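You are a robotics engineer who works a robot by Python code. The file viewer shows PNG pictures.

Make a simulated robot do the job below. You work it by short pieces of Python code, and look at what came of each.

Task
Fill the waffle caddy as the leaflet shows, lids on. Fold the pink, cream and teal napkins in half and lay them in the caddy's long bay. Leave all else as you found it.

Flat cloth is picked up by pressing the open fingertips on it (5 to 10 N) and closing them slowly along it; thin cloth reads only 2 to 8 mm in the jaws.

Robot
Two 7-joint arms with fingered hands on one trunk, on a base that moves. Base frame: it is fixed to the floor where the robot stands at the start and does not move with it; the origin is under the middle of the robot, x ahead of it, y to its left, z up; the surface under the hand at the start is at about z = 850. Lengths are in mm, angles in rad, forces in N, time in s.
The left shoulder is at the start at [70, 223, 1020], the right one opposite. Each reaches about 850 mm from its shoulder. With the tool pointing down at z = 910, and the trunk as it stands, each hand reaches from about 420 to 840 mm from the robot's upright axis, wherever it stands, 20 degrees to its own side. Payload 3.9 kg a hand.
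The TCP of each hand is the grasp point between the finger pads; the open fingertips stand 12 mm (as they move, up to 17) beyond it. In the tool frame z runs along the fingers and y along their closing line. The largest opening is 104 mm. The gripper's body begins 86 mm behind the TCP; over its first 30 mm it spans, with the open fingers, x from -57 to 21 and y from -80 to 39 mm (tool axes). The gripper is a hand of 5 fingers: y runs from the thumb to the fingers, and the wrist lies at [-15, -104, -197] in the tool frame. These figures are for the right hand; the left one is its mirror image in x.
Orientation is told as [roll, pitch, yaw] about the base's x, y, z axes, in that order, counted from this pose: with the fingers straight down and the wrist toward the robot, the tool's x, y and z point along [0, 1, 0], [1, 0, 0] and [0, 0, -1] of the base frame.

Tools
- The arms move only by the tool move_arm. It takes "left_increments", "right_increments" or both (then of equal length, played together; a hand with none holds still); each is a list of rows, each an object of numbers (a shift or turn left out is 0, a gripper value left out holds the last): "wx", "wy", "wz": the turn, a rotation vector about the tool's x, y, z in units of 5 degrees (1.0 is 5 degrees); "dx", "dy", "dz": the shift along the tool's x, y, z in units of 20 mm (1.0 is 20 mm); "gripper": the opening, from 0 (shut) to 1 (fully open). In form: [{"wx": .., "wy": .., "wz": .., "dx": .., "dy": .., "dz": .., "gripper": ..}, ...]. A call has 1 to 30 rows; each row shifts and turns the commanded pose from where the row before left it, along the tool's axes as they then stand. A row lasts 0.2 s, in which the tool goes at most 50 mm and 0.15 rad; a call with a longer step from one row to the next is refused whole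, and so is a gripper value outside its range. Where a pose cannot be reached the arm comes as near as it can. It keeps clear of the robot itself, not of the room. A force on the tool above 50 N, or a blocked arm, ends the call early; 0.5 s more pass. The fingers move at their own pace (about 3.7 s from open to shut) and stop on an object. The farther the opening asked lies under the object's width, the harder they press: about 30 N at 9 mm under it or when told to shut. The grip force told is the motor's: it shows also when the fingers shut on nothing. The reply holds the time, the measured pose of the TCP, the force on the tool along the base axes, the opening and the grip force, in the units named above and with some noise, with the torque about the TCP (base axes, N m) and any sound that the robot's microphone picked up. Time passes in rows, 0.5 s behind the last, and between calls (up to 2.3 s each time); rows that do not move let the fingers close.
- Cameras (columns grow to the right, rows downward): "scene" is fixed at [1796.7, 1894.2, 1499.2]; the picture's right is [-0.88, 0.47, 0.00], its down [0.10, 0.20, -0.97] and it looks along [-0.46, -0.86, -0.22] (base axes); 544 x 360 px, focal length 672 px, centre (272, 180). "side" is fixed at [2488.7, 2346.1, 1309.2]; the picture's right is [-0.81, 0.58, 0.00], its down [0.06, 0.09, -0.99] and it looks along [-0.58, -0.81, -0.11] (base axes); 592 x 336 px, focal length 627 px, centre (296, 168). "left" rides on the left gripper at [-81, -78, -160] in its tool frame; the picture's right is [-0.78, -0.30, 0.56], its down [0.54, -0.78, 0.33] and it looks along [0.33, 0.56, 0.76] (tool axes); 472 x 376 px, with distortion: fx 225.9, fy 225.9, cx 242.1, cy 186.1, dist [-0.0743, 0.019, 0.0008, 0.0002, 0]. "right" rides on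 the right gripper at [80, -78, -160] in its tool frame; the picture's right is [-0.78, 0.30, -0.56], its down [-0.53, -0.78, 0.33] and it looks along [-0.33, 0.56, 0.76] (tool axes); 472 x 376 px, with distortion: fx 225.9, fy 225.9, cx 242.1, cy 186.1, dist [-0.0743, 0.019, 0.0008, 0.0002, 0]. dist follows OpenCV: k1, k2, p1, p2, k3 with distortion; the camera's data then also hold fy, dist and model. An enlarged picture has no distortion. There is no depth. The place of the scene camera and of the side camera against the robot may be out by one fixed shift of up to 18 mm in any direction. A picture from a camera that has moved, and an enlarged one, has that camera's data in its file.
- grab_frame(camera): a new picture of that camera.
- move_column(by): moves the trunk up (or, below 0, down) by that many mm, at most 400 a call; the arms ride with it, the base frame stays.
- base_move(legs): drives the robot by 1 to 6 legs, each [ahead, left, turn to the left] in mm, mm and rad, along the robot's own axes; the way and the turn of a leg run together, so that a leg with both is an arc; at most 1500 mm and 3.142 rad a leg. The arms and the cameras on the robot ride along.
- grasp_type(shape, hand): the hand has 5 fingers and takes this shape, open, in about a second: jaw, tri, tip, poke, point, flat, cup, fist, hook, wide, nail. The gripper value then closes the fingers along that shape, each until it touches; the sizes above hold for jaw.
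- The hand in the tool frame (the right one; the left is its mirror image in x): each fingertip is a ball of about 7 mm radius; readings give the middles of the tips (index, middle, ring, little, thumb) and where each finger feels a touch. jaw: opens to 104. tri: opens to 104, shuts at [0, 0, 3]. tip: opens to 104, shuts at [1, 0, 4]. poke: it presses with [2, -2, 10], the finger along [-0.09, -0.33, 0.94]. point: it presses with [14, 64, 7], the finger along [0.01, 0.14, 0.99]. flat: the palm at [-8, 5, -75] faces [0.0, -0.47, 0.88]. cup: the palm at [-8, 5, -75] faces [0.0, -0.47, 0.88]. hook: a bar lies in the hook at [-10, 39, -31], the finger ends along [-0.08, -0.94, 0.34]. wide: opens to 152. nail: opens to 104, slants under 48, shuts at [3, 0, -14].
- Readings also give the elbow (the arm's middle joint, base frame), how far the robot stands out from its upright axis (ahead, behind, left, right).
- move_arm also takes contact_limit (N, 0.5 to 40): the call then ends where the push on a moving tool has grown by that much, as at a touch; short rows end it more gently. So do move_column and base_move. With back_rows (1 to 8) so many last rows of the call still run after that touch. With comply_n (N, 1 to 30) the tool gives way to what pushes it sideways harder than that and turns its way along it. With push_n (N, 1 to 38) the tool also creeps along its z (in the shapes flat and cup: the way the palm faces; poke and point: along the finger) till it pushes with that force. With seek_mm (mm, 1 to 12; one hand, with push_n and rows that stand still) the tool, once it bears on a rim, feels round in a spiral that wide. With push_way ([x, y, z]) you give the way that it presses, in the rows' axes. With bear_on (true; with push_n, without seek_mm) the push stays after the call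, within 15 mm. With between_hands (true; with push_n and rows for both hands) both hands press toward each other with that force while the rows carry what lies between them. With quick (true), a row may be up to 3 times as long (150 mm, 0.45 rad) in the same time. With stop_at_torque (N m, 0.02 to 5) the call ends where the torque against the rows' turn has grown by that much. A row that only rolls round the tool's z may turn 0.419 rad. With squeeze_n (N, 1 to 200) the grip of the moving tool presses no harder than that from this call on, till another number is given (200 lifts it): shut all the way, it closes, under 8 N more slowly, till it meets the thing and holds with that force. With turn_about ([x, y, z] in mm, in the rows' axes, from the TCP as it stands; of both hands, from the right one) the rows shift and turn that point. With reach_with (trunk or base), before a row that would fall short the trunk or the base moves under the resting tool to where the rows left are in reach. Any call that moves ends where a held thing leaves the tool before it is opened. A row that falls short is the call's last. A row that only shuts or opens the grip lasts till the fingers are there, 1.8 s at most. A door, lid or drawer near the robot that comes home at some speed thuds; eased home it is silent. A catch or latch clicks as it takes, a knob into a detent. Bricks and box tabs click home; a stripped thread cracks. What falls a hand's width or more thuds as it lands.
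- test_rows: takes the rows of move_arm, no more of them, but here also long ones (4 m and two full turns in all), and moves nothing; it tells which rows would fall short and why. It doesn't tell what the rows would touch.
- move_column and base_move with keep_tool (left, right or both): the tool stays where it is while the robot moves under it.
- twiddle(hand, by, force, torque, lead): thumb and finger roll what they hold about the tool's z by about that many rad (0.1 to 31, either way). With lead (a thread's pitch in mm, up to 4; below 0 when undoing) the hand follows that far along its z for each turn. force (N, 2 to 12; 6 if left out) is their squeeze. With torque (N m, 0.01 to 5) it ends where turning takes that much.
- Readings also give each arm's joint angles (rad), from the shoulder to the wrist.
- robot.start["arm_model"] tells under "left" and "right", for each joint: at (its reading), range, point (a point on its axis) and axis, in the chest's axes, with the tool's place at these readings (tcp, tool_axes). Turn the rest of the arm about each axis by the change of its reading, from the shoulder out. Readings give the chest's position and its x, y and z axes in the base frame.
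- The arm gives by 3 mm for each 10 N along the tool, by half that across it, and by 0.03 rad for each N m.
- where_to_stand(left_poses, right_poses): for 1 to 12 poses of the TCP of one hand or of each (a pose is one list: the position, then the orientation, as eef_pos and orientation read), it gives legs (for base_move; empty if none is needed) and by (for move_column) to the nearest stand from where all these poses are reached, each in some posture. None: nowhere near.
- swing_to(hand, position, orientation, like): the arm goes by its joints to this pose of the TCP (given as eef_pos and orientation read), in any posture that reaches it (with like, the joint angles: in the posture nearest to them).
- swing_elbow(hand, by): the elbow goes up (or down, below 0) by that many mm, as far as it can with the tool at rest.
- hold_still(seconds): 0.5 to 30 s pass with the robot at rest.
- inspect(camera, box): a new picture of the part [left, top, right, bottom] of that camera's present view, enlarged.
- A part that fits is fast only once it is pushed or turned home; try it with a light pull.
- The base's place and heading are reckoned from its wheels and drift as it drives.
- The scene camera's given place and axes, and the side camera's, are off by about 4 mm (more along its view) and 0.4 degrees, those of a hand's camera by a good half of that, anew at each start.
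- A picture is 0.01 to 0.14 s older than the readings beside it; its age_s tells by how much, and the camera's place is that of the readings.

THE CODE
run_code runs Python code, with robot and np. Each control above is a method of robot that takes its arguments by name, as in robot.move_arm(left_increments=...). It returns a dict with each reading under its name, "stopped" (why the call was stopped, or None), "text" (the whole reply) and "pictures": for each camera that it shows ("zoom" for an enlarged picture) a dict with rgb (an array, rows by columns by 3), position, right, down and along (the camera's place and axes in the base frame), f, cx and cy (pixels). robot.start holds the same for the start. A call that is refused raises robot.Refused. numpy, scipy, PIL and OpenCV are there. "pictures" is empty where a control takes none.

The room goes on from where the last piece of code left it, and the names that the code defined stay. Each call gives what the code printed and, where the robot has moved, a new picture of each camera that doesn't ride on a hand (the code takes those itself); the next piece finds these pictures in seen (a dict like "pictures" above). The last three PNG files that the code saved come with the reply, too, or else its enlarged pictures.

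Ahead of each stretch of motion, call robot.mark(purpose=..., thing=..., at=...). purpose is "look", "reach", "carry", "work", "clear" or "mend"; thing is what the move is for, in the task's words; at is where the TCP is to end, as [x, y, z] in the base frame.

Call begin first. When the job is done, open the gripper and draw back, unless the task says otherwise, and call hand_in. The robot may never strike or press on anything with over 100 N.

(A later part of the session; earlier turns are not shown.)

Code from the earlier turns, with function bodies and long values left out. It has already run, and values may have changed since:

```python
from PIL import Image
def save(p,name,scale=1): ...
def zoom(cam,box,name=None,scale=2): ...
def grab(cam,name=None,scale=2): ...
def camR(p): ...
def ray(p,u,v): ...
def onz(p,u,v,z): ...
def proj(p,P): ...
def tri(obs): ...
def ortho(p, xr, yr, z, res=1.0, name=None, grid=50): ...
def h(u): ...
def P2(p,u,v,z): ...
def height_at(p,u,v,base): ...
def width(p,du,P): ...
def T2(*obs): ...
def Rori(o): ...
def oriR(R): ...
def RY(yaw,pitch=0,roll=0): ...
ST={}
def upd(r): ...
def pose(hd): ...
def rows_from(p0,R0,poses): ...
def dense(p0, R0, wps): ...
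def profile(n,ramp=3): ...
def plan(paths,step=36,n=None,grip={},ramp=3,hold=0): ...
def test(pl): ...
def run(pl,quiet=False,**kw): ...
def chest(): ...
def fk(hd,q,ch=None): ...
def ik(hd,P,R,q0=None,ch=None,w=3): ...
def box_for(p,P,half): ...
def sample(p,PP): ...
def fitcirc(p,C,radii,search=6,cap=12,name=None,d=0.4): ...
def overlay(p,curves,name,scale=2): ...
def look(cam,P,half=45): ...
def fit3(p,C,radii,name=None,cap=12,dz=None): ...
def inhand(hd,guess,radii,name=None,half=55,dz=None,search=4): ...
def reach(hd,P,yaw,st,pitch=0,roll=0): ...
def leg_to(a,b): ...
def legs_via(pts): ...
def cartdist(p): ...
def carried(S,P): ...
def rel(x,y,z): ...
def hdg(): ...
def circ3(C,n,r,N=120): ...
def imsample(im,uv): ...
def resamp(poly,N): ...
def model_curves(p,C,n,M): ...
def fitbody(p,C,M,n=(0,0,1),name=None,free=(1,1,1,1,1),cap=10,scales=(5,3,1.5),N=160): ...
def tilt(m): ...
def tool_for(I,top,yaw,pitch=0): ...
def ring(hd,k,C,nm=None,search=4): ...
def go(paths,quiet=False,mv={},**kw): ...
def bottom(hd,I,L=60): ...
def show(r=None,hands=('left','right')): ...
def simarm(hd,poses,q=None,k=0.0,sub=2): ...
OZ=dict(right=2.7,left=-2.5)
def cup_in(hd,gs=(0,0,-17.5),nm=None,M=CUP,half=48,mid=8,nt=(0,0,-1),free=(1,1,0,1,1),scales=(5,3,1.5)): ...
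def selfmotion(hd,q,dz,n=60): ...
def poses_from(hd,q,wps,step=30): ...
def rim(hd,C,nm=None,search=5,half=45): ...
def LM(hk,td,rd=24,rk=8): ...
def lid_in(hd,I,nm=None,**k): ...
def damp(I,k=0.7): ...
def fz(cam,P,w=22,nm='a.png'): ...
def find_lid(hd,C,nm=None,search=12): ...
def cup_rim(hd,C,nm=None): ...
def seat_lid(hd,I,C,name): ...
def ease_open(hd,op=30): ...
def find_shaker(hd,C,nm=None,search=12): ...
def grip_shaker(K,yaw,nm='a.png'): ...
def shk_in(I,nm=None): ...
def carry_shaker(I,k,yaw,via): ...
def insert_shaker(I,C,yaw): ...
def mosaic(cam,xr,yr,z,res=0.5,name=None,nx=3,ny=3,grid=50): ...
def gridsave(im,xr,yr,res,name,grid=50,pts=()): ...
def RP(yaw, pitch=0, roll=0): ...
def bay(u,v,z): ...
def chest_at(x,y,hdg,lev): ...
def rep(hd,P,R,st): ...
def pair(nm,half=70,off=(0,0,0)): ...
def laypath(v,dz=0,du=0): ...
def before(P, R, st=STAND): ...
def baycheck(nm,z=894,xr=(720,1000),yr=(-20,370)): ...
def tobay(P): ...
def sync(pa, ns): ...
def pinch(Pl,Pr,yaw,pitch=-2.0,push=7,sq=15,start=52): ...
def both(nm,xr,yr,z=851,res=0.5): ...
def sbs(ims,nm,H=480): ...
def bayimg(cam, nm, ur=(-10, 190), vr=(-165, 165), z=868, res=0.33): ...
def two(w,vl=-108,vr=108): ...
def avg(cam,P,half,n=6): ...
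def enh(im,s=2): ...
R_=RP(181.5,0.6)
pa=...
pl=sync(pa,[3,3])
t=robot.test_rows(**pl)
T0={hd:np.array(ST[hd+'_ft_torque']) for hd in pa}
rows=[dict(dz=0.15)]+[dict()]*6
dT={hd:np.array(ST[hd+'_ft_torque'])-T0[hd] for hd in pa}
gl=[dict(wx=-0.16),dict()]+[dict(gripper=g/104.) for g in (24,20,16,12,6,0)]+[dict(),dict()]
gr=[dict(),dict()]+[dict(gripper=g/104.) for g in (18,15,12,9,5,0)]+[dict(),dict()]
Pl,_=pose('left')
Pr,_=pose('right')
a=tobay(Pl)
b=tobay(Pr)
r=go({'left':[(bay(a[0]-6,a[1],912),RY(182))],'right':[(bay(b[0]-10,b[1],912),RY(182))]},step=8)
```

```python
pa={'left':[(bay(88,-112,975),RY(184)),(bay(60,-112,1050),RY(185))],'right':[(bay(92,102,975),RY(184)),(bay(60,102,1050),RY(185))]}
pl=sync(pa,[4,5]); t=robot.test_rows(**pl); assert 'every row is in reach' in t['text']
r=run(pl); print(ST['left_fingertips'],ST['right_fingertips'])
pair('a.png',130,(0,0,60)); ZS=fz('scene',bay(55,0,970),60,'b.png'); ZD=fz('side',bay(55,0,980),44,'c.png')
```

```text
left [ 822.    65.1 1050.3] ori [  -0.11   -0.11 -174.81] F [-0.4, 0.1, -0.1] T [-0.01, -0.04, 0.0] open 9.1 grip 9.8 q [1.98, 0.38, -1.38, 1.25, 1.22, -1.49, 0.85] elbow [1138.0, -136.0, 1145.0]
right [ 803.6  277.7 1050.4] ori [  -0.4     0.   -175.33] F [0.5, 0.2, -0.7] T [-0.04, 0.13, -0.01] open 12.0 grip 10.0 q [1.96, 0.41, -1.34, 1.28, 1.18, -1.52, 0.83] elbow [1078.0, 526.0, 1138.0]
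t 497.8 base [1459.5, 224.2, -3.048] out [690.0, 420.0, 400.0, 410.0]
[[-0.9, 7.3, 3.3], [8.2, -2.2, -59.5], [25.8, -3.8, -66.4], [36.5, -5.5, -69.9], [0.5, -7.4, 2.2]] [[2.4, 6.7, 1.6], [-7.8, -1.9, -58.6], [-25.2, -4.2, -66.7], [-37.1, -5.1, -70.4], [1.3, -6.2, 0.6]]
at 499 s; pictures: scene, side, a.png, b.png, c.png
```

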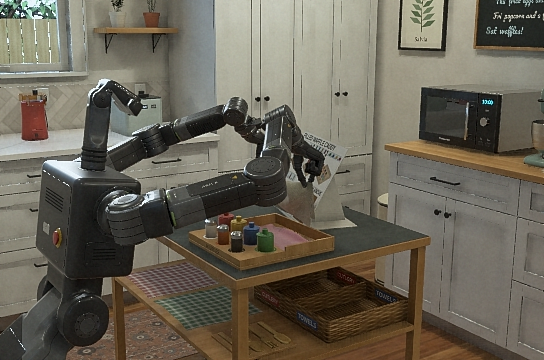

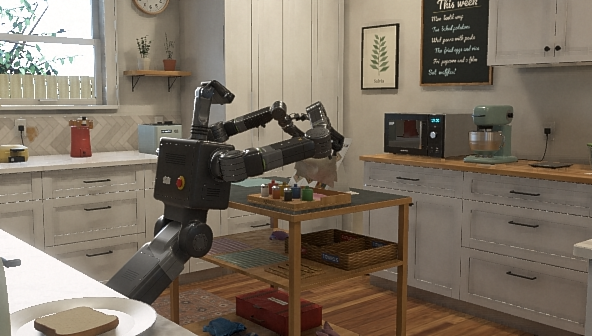

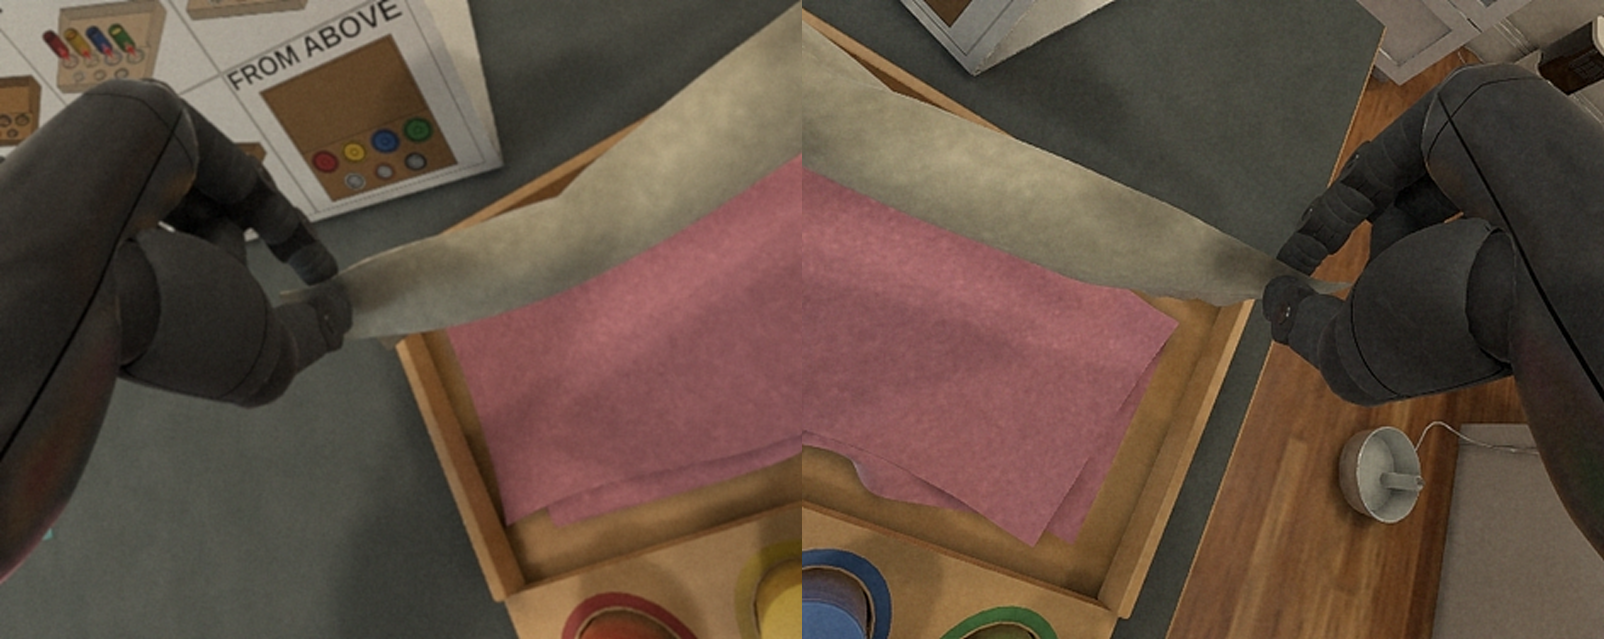

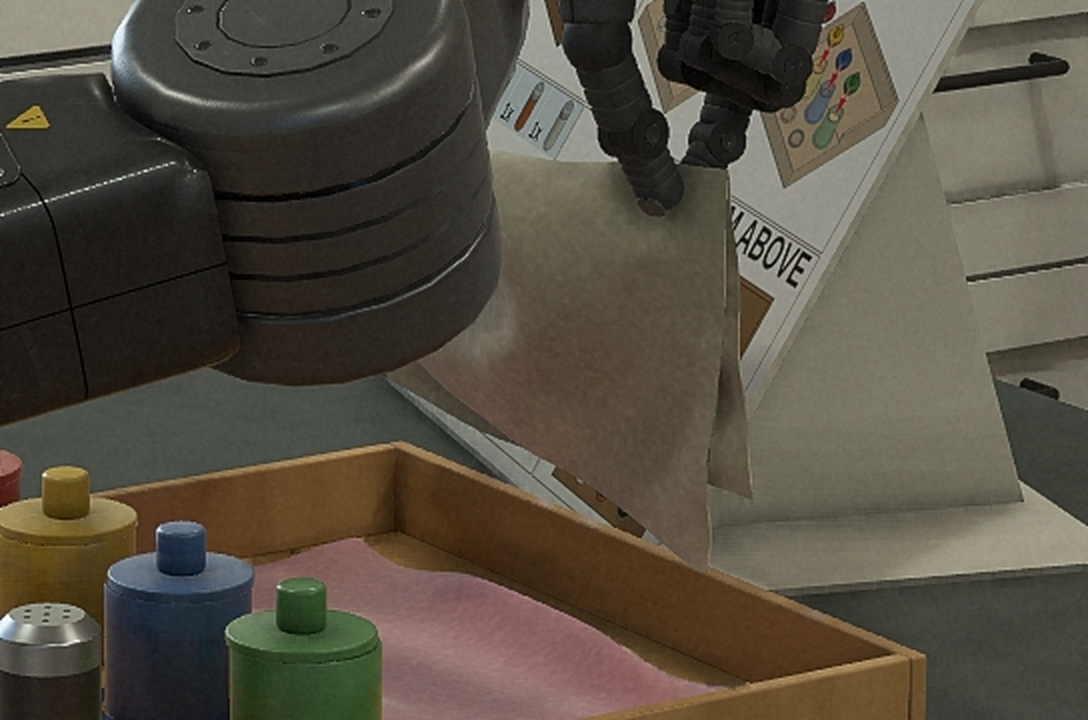

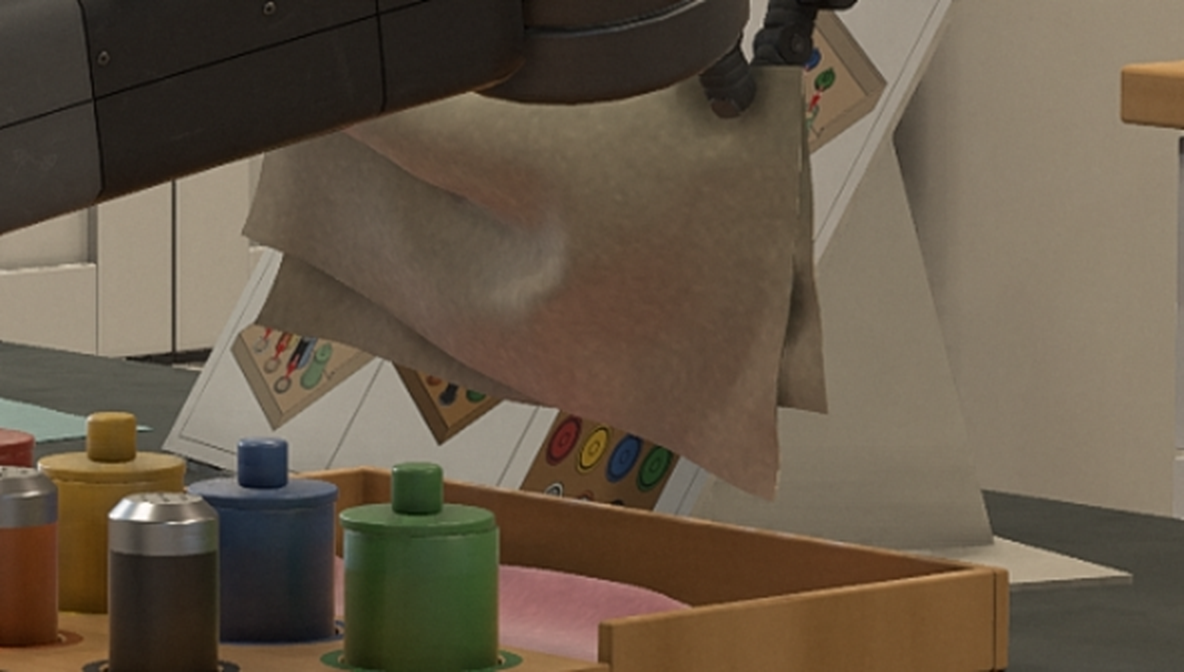

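```python
pl=sync(two([(36,168),(34,152),(40,130),(62,106),(92,76),(116,54)],-112,102),[2,2,2,2,2,3]); t=robot.test_rows(**pl); assert 'every row is in reach' in t['text']
r=run(pl)
pair('a.png',130,(0,25,25)); fz('scene',bay(80,0,895),52,'b.png')
Image.fromarray(np.vstack([bayimg('left',None,res=0.4),bayimg('right',None,res=0.4)])).save('c.png')
```

```text
left [878.5  69.5 915.6] ori [   0.11    0.   -175.1 ] F [-0.6, 0.0, 0.0] T [0.01, -0.07, 0.0] open 9.1 grip 9.6 q [1.8, 0.56, -1.5, 1.69, 1.05, -1.39, 1.16] elbow [1155.0, -186.0, 1083.0]
right [859.  283.6 915.4] ori [   0.     -0.17 -174.92] F [0.4, 0.2, -0.6] T [-0.06, 0.09, -0.01] open 12.0 grip 9.6 q [1.76, 0.6, -1.45, 1.71, 1.03, -1.42, 1.13] elbow [1089.0, 581.0, 1073.0]
t 501.9 base [1459.5, 224.2, -3.048] out [640.0, 420.0, 440.0, 460.0]
at 502 s; pictures: scene, side, a.png, b.png, c.png
```

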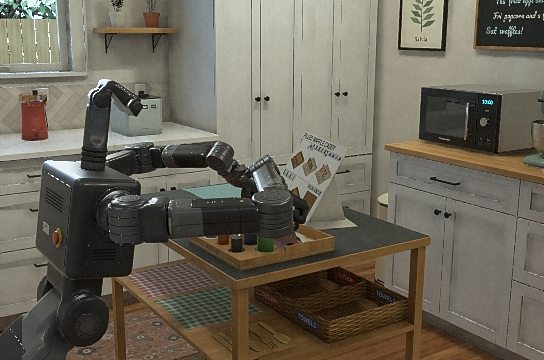

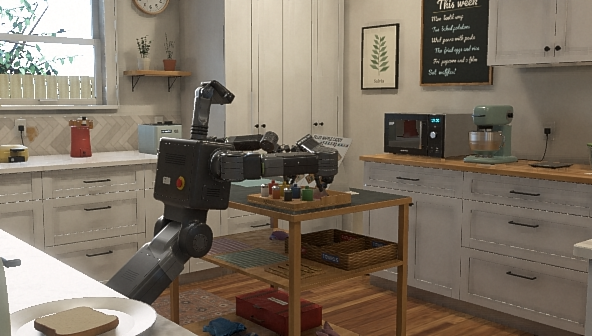

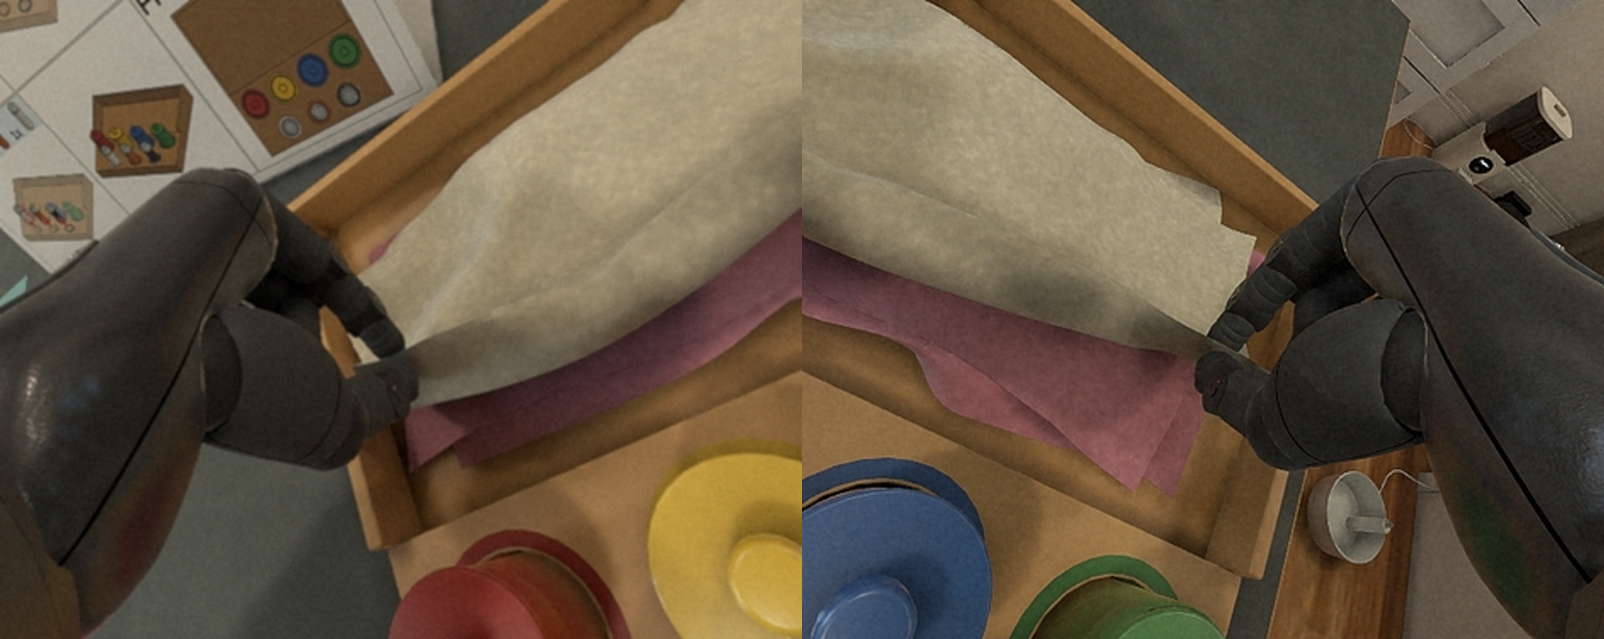

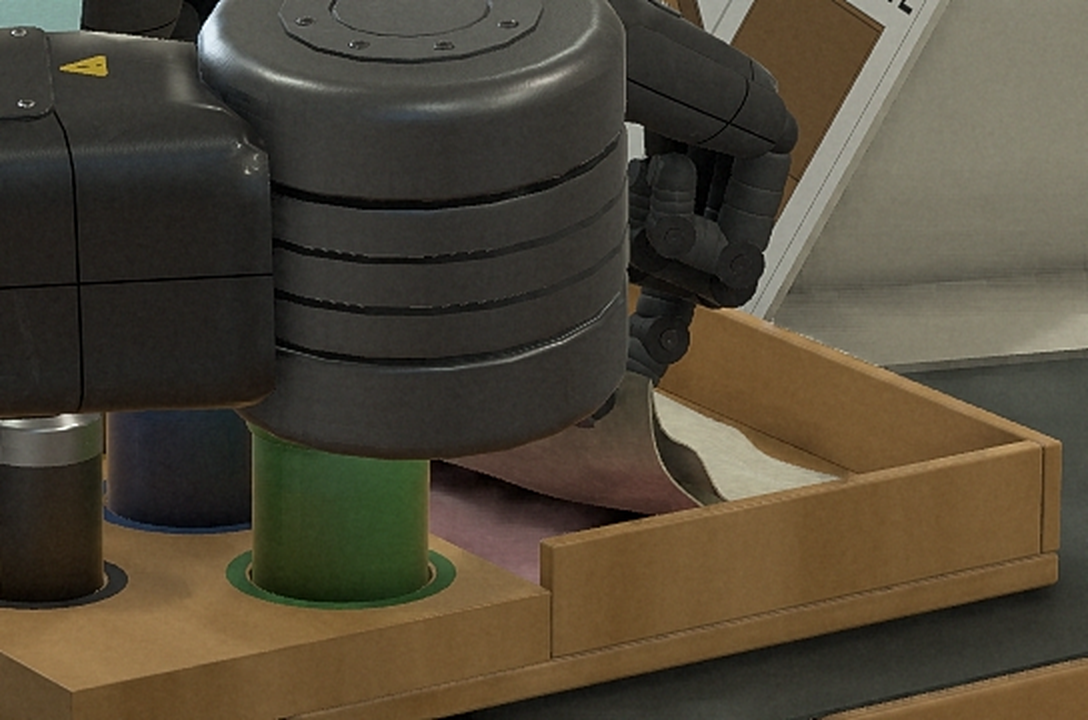

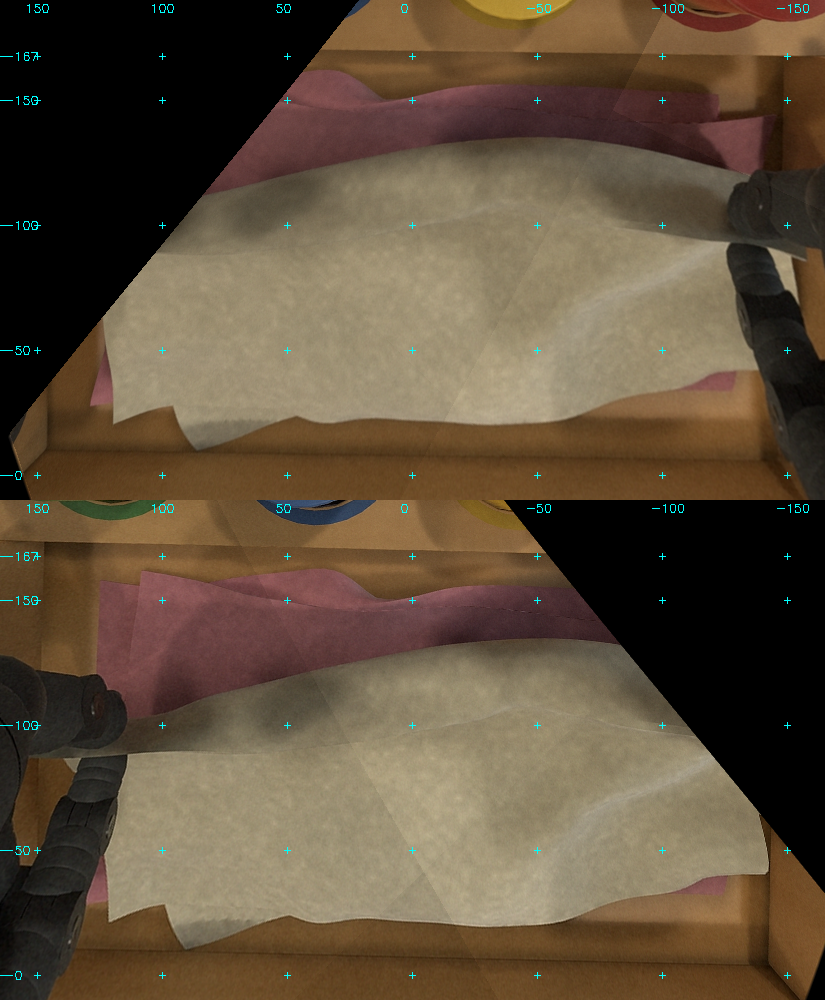

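```python
pa={'left':[(bay(123,-112,908),RP(185,5),None),(bay(128,-112,905),RP(185,10),None),(bay(128,-112,906),RP(185,10),24),(bay(112,-114,935),RP(185,5),24),(bay(66,-117,932),RP(185,0),20)],
    'right':[(bay(131,102,910),RP(185,5),None),(bay(142,102,908),RP(185,10),None),(bay(142,102,909),RP(185,10),24),(bay(120,101,936),RP(185,5),24),(bay(62,99,932),RP(185,0),20)]}
pl=sync(pa,[2,2,4,2,4]); t=robot.test_rows(**pl); assert 'every row is in reach' in t['text']
r=run(pl); print(ST['left_fingertips'],ST['right_fingertips'])
pair('a.png',110,(0,-10,50)); fz('scene',bay(80,0,895),52,'b.png')
Image.fromarray(np.vstack([bayimg('left',None,res=0.4,z=872),bayimg('right',None,res=0.4,z=872)])).save('c.png')
```

```text
left [827.9  60.5 932.7] ori [  -0.23    0.   -175.1 ] F [-0.1, 0.1, -0.1] T [-0.01, 0.01, 0.0] open 16.9 grip 0.0 q [1.81, 0.48, -1.48, 1.45, 1.1, -1.34, 1.0] elbow [1142.0, -165.0, 1090.0]
right [805.2 274.3 932.4] ori [   0.      0.29 -174.69] F [0.6, 0.1, -0.8] T [-0.03, 0.14, -0.01] open 22.1 grip 0.0 q [1.78, 0.48, -1.44, 1.44, 1.07, -1.36, 0.97] elbow [1076.0, 548.0, 1082.0]
t 506.0 base [1459.5, 224.2, -3.048] out [690.0, 420.0, 430.0, 430.0]
[[-0.7, 16.7, 4.0], [8.6, -2.3, -47.0], [24.1, -6.3, -54.9], [36.0, -7.6, -62.1], [0.7, -17.1, 3.6]] [[0.1, 17.3, 3.8], [-7.7, -4.3, -47.4], [-26.0, -6.6, -55.5], [-36.1, -8.5, -61.7], [-0.2, -17.9, 2.8]]
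at 506 s; pictures: scene, side, a.png, b.png, c.png
```

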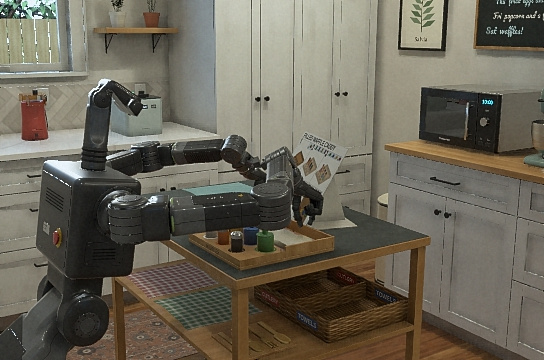

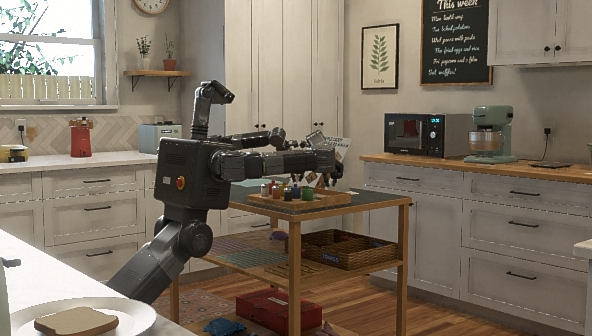

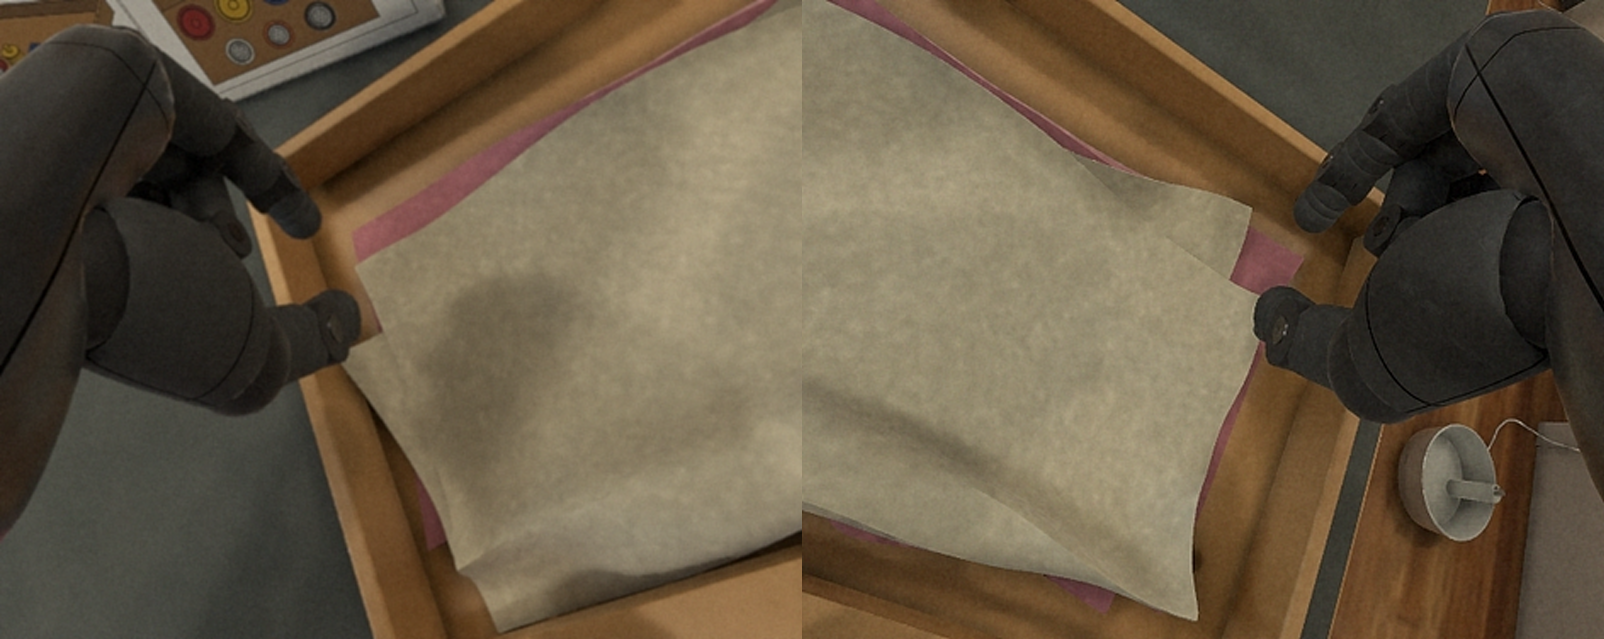

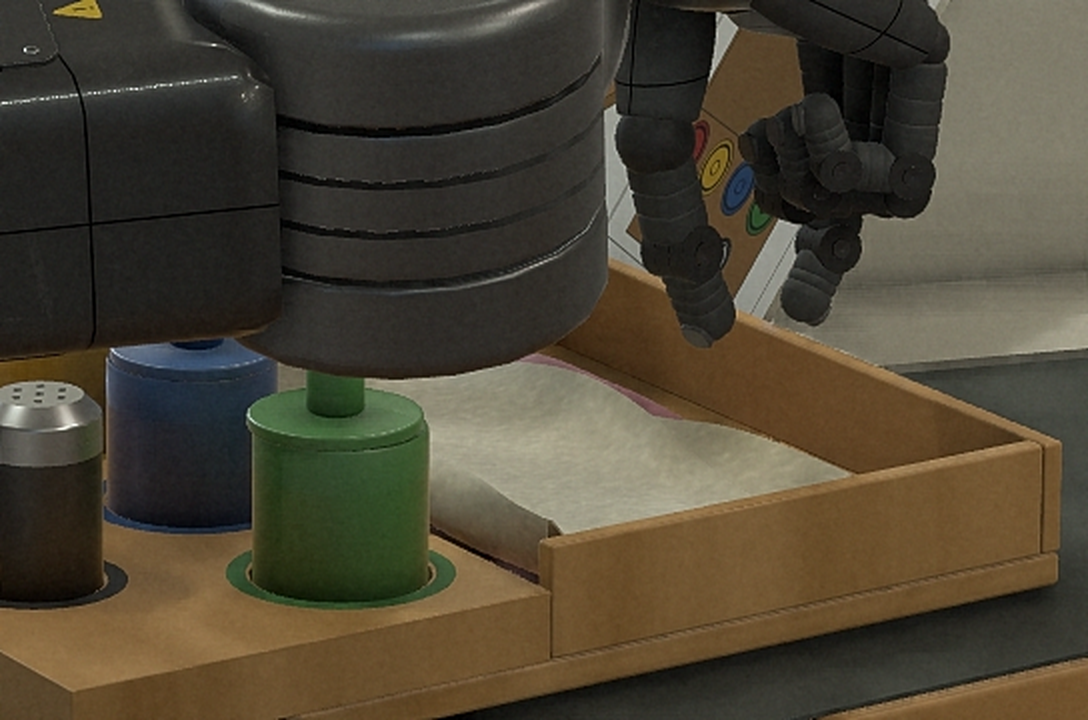

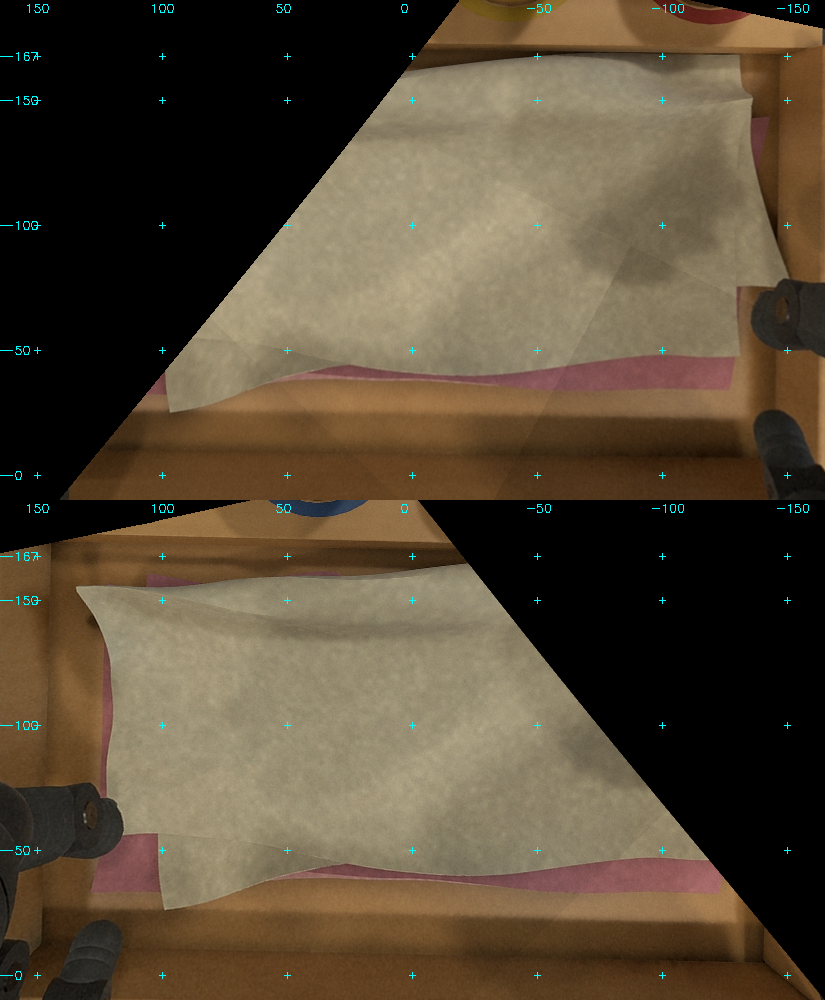

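```python
pa={'left':[(bay(67,-109,900),RP(183,0.2),20),(bay(67,-109,883),RP(183,0.2),20)],'right':[(bay(76,104,900),RP(183,0.5),20),(bay(76,104,883),RP(183,0.5),20)]}
pl=sync(pa,[2,2]); t=robot.test_rows(**pl); assert 'every row is in reach' in t['text']
r=run(pl,quiet=True); T0={hd:np.array(ST[hd+'_ft_torque']) for hd in pa}
print(ST['left_fingertips'],ST['right_fingertips'],[tobay(pose(hd)[0]) for hd in pa])
pair('a.png',50,(0,0,8))
```

```text
[[-0.7, 16.7, 4.0], [8.6, -2.3, -47.0], [24.1, -6.3, -54.9], [36.0, -7.6, -62.1], [0.7, -17.1, 3.6]] [[0.1, 17.3, 3.8], [-7.7, -4.3, -47.4], [-25.0, -6.9, -55.9], [-36.1, -8.5, -61.7], [-0.2, -17.9, 2.8]] [array([  67.4, -109.1,   20.7]), array([ 75.8, 104.1,  20.6])]
at 507 s; pictures: scene, side, a.png
```

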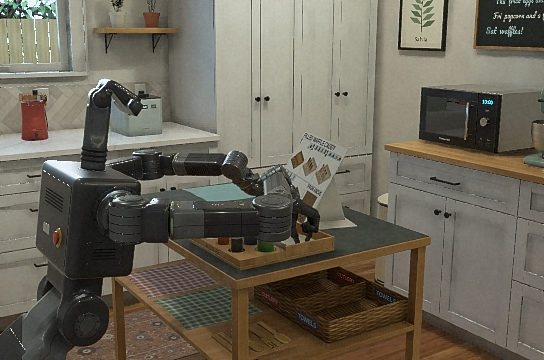

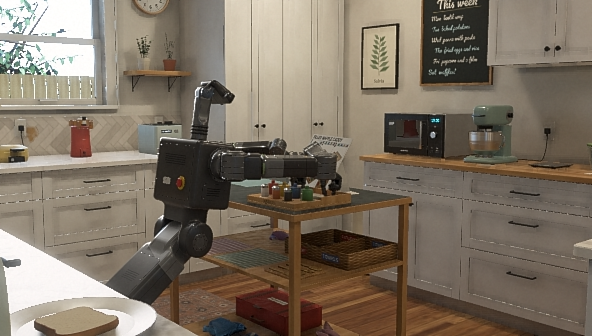

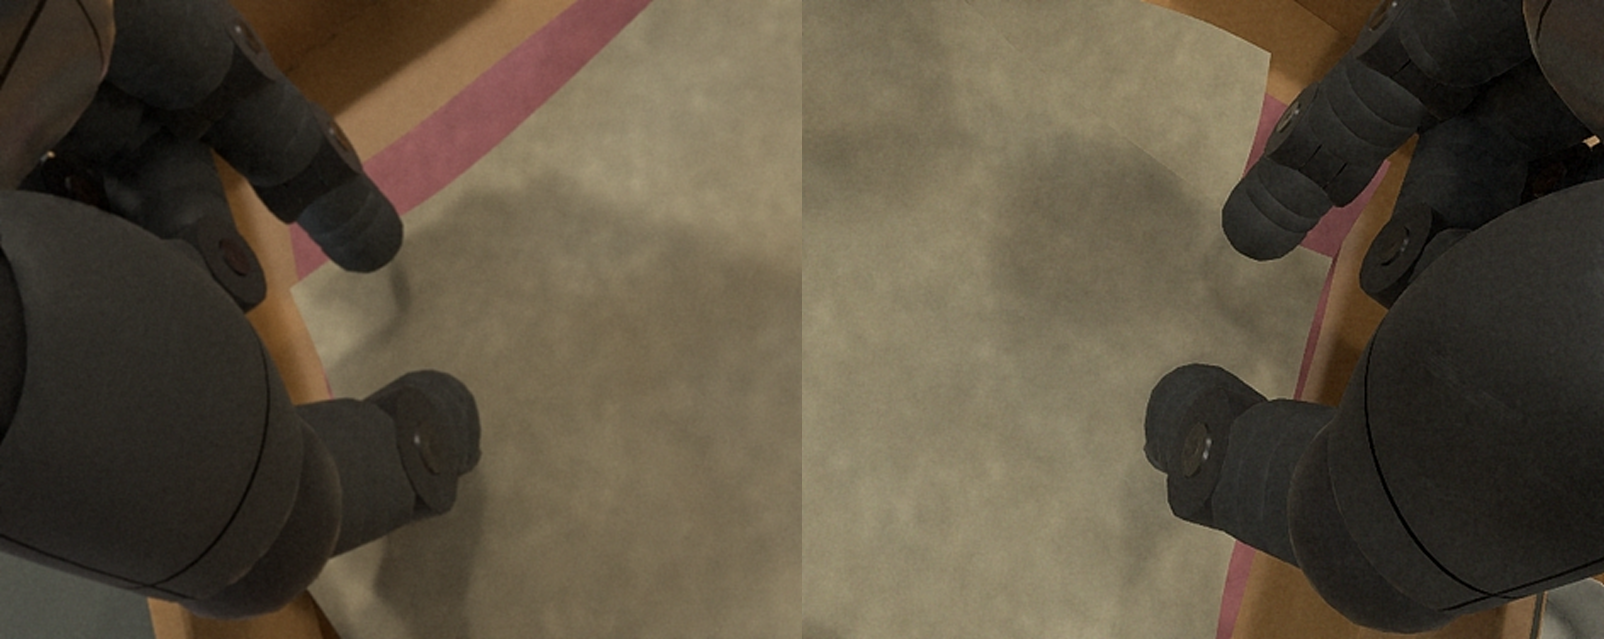

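```python
for hd,pts in (('left',[(403,215),(290,287),(520,125)]),('right',[(1333-802,258),(1185-802,180),(1305-802,247)])):
    P,R=pose(hd); Z=look(hd,P+R@np.array([0,0,8.]),50)
    print(hd,'index',tobay(P+R@np.array(ST[hd+'_fingertips'][0])),[[tobay(P2(Z,u/0.85,v/0.85,z+OZ[hd]*0.7)) for z in (866,872)] for u,v in pts])
```

```text
left index [  50.8 -107.8   16.6] [[array([  46. , -106.9,    2.2]), array([  49.5, -104.4,    8.2])], [array([  45.3, -132.7,    2.2]), array([  48.7, -129.2,    8.2])], [array([ 44.3, -81.1,   2.2]), array([ 47.8, -79.4,   8.2])]]
right index [ 58.5 104.7  16.7] [[array([ 51.6, 127.7,   5.9]), array([ 55. , 124. ,  11.9])], [array([53.1, 95.5,  5.9]), array([56.4, 92.9, 11.9])], [array([ 52.6, 121.5,   5.9]), array([ 55.9, 118.1,  11.9])]]
at 507 s; pictures: 1289_zoom.png, 1291_zoom.png
```

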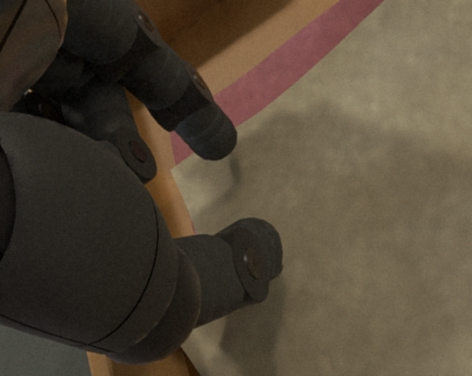

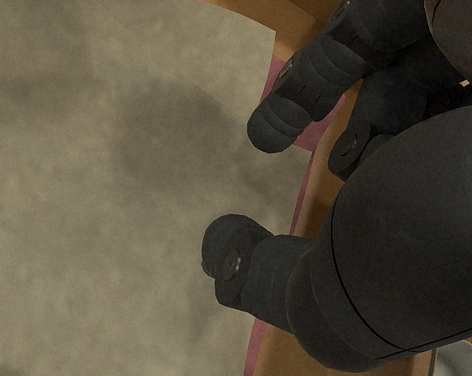

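```python
rl=[dict(dy=0.04,dz=0.15)]+[dict()]*5; rr=[dict(dy=0.15,dz=0.15)]+[dict()]*5
tail=[dict(gripper=g/104.) for g in (16,12,8,4,0)]+[dict(),dict()]
r=upd(robot.move_arm(left_increments=rl+tail,right_increments=rr+tail,push_n=5.5,squeeze_n=10)); show(r); print(ST['left_fingertips'],ST['right_fingertips'])
pair('a.png',55,(0,0,8))
```

```text
left_mean force : [-0.32, 0.25, 4.52]
   right_mean force : [1.62, 0.15, 4.69]
left [828.3  69.  873.8] ori [  -0.11    0.11 -176.81] F [-0.6, 0.9, 5.3] T [0.01, -0.05, 0.0] open 8.6 grip 9.6 q [1.7, 0.48, -1.51, 1.46, 1.01, -1.25, 1.02] elbow [1140.0, -163.0, 1058.0]
right [816.2 281.3 874.5] ori [   0.11    0.29 -177.22] F [1.7, -0.3, 4.9] T [-0.03, 0.07, -0.03] open 7.8 grip 10.0 q [1.68, 0.52, -1.47, 1.52, 0.97, -1.32, 1.08] elbow [1080.0, 559.0, 1050.0]
t 511.0 base [1459.5, 224.2, -3.048] out [690.0, 420.0, 420.0, 440.0]
[[-1.6, 4.7, 1.8], [8.2, -1.7, -58.4], [24.9, -3.9, -66.0], [35.7, -6.6, -70.2], [-1.1, -4.0, 0.8]] [[1.6, 7.4, 3.3], [-8.6, -2.3, -58.5], [-24.7, -3.4, -66.0], [-36.8, -5.7, -70.0], [-0.2, -8.0, 2.1]]
at 512 s; pictures: scene, side, a.png
```

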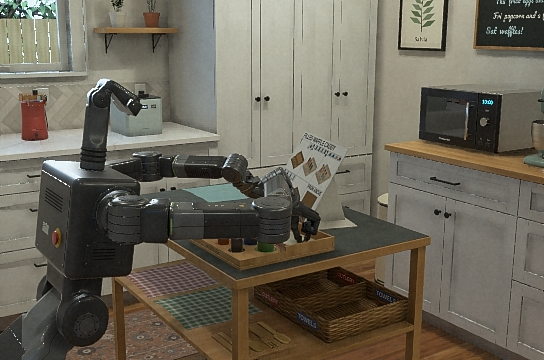

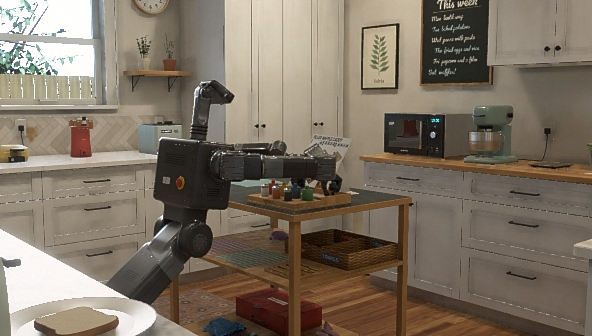

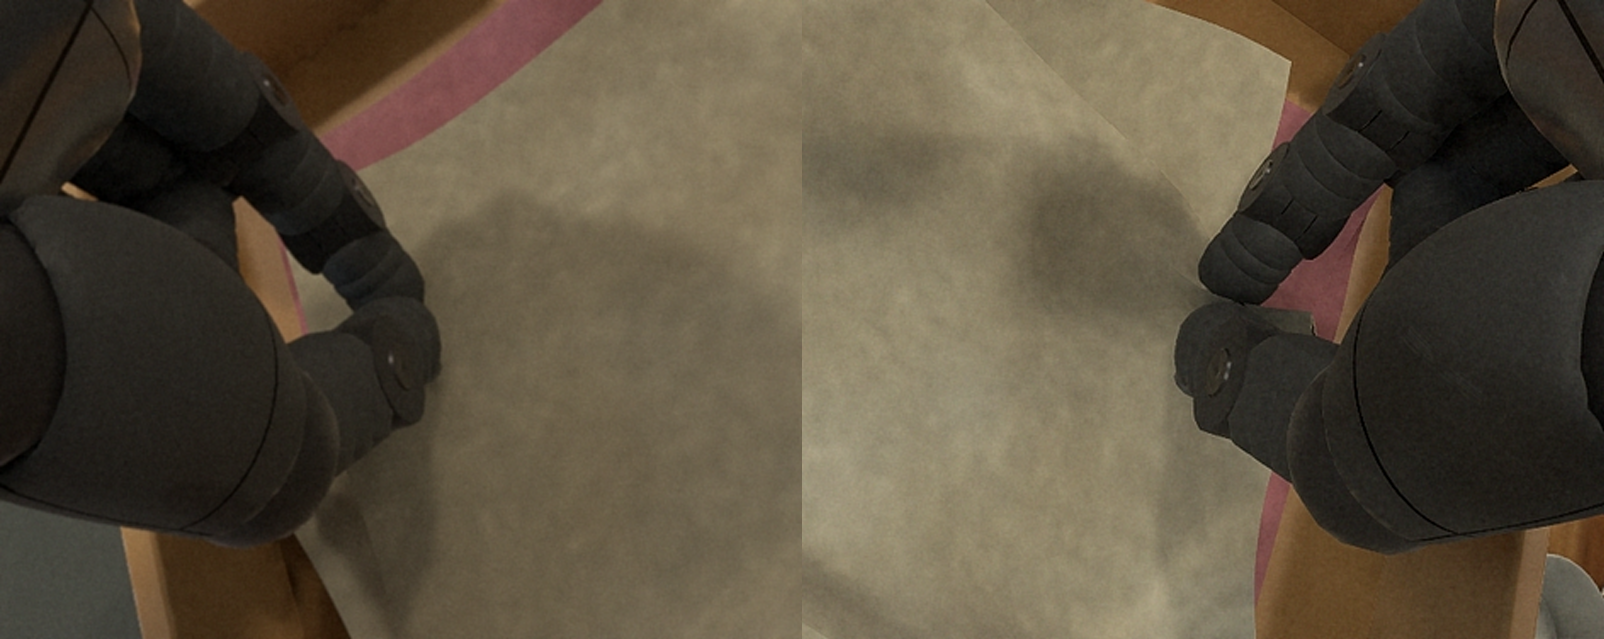

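```python
rows=[dict(gripper=12/104),dict(gripper=20/104),dict(),dict(dz=-0.3,wx=0.2),dict(dz=-0.25),dict()]
r=upd(robot.move_arm(left_increments=rows)); show(r,['left']); print(ST['left_fingertips'])
P,R=pose('left'); Z=look('left',P+R@np.array([0,0,8.]),50); save(Z,'a.png',2); print(tobay(P),tobay(P+R@np.array(ST['left_fingertips'][0])))
bayimg('right','b.png');
```

```text
left [828.6  68.5 881.9] ori [   0.      1.2  -176.81] F [-0.2, 0.1, -0.1] T [-0.01, -0.01, -0.01] open 15.3 grip 0.0 q [1.72, 0.47, -1.5, 1.44, 1.04, -1.28, 1.0] elbow [1139.0, -161.0, 1062.0]
t 514.1 base [1459.5, 224.2, -3.048] out [690.0, 420.0, 420.0, 440.0]
[[-0.3, 10.0, 2.0], [9.1, -4.1, -56.0], [24.8, -6.6, -62.2], [35.6, -7.0, -67.3], [-0.1, -10.4, 0.8]]
[  66.6 -109.1   19.9] [  56.7 -108.5   17.7]
at 514 s; pictures: scene, side, a.png, b.png
```

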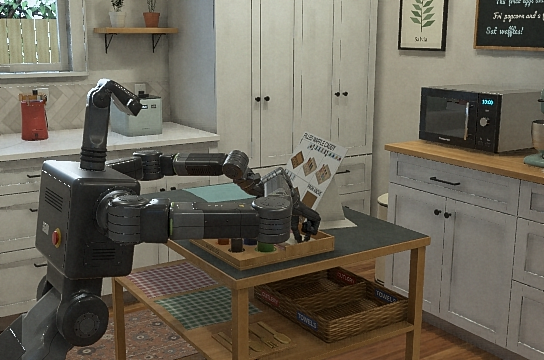

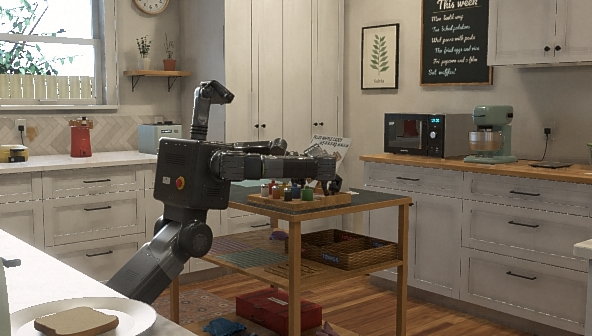

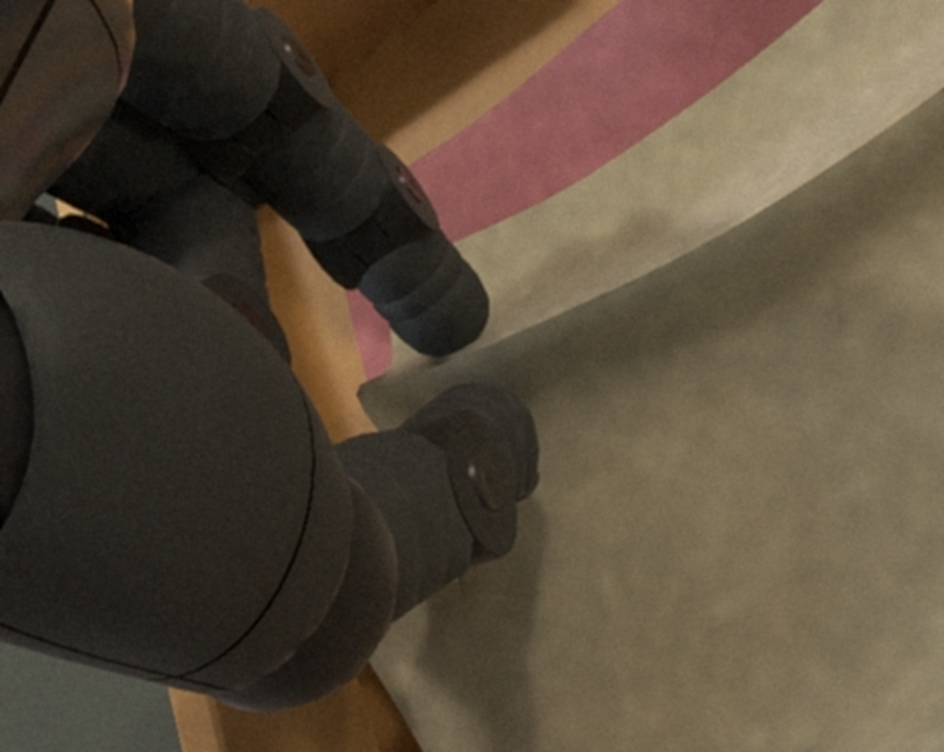

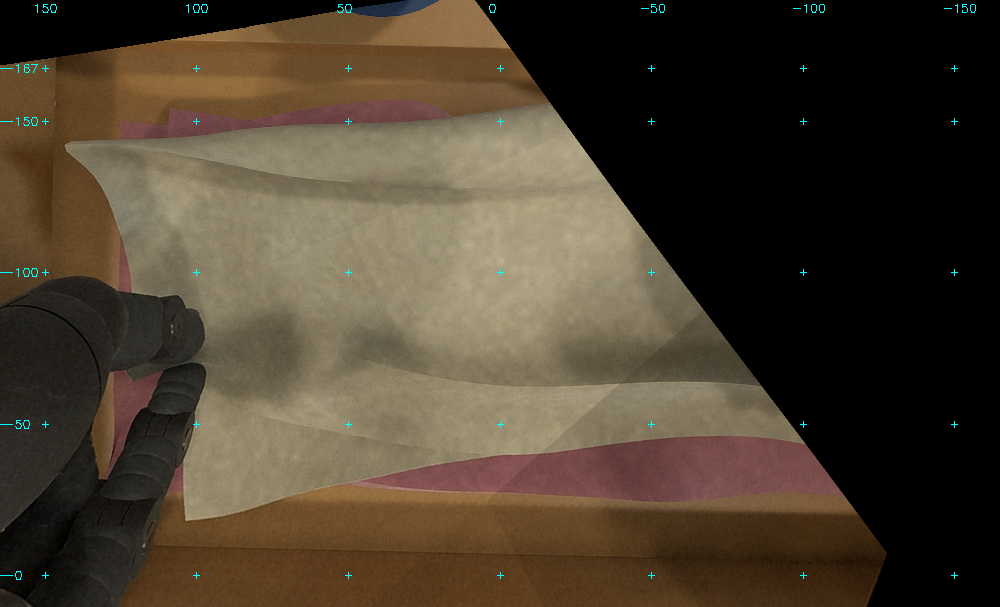

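```python
print([tobay(P2(Z,u,v,z-1.7)) for u,v in ((457,240),(520,215)) for z in (868,872)])
R_=RP(183,3.0)
pl=sync({'left':[(bay(62,-109,892),R_,16),(bay(57,-109,892),R_,16),(bay(57,-109,881),R_,16)]},[1,2,2]); r=run(pl); T0=np.array(ST['left_ft_torque']); print(ST['left_fingertips'])
r=upd(robot.move_arm(left_increments=[dict(dz=0.12)]+[dict()]*5,push_n=5)); show(r,['left']); print(ST['left_fingertips'],np.array(ST['left_ft_torque'])-T0)
P,R=pose('left'); Z=look('left',P+R@np.array([0,0,8.]),45); save(Z,'a.png',2)
```

```text
[array([  43.9, -107.2,    4.3]), array([  46.2, -105.5,    8.3]), array([ 46.3, -96.7,   4.3]), array([ 48.5, -95.2,   8.3])]
left [819.   67.4 880.8] ori [   0.52    2.98 -177.22] F [-0.3, 0.1, 0.1] T [-0.01, -0.04, 0.01] open 17.7 grip 0.0 q [1.72, 0.43, -1.49, 1.36, 1.07, -1.28, 0.93] elbow [1133.0, -151.0, 1062.0]
t 515.7 base [1459.5, 224.2, -3.048] out [700.0, 420.0, 410.0, 440.0]
[[-0.2, 15.0, 3.7], [8.8, -4.1, -47.9], [24.8, -8.5, -55.9], [37.0, -8.6, -61.8], [-0.3, -16.1, 3.0]]
   left_mean force : [-0.3, 0.0, 4.47]
left [819.1  67.8 875.9] ori [   0.4     2.69 -177.22] F [-0.5, -0.2, 5.9] T [-0.04, -0.01, 0.02] open 16.1 grip 0.1 q [1.7, 0.43, -1.49, 1.36, 1.06, -1.27, 0.94] elbow [1134.0, -151.0, 1058.0]
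t 517.5 base [1459.5, 224.2, -3.048] out [700.0, 420.0, 410.0, 440.0]
[[-0.8, 14.1, 4.0], [8.7, -2.0, -46.9], [24.8, -8.5, -55.9], [37.0, -8.6, -61.8], [-0.3, -16.1, 3.0]] [-0.03  0.03  0.01]
at 517 s; pictures: scene, side, a.png
```

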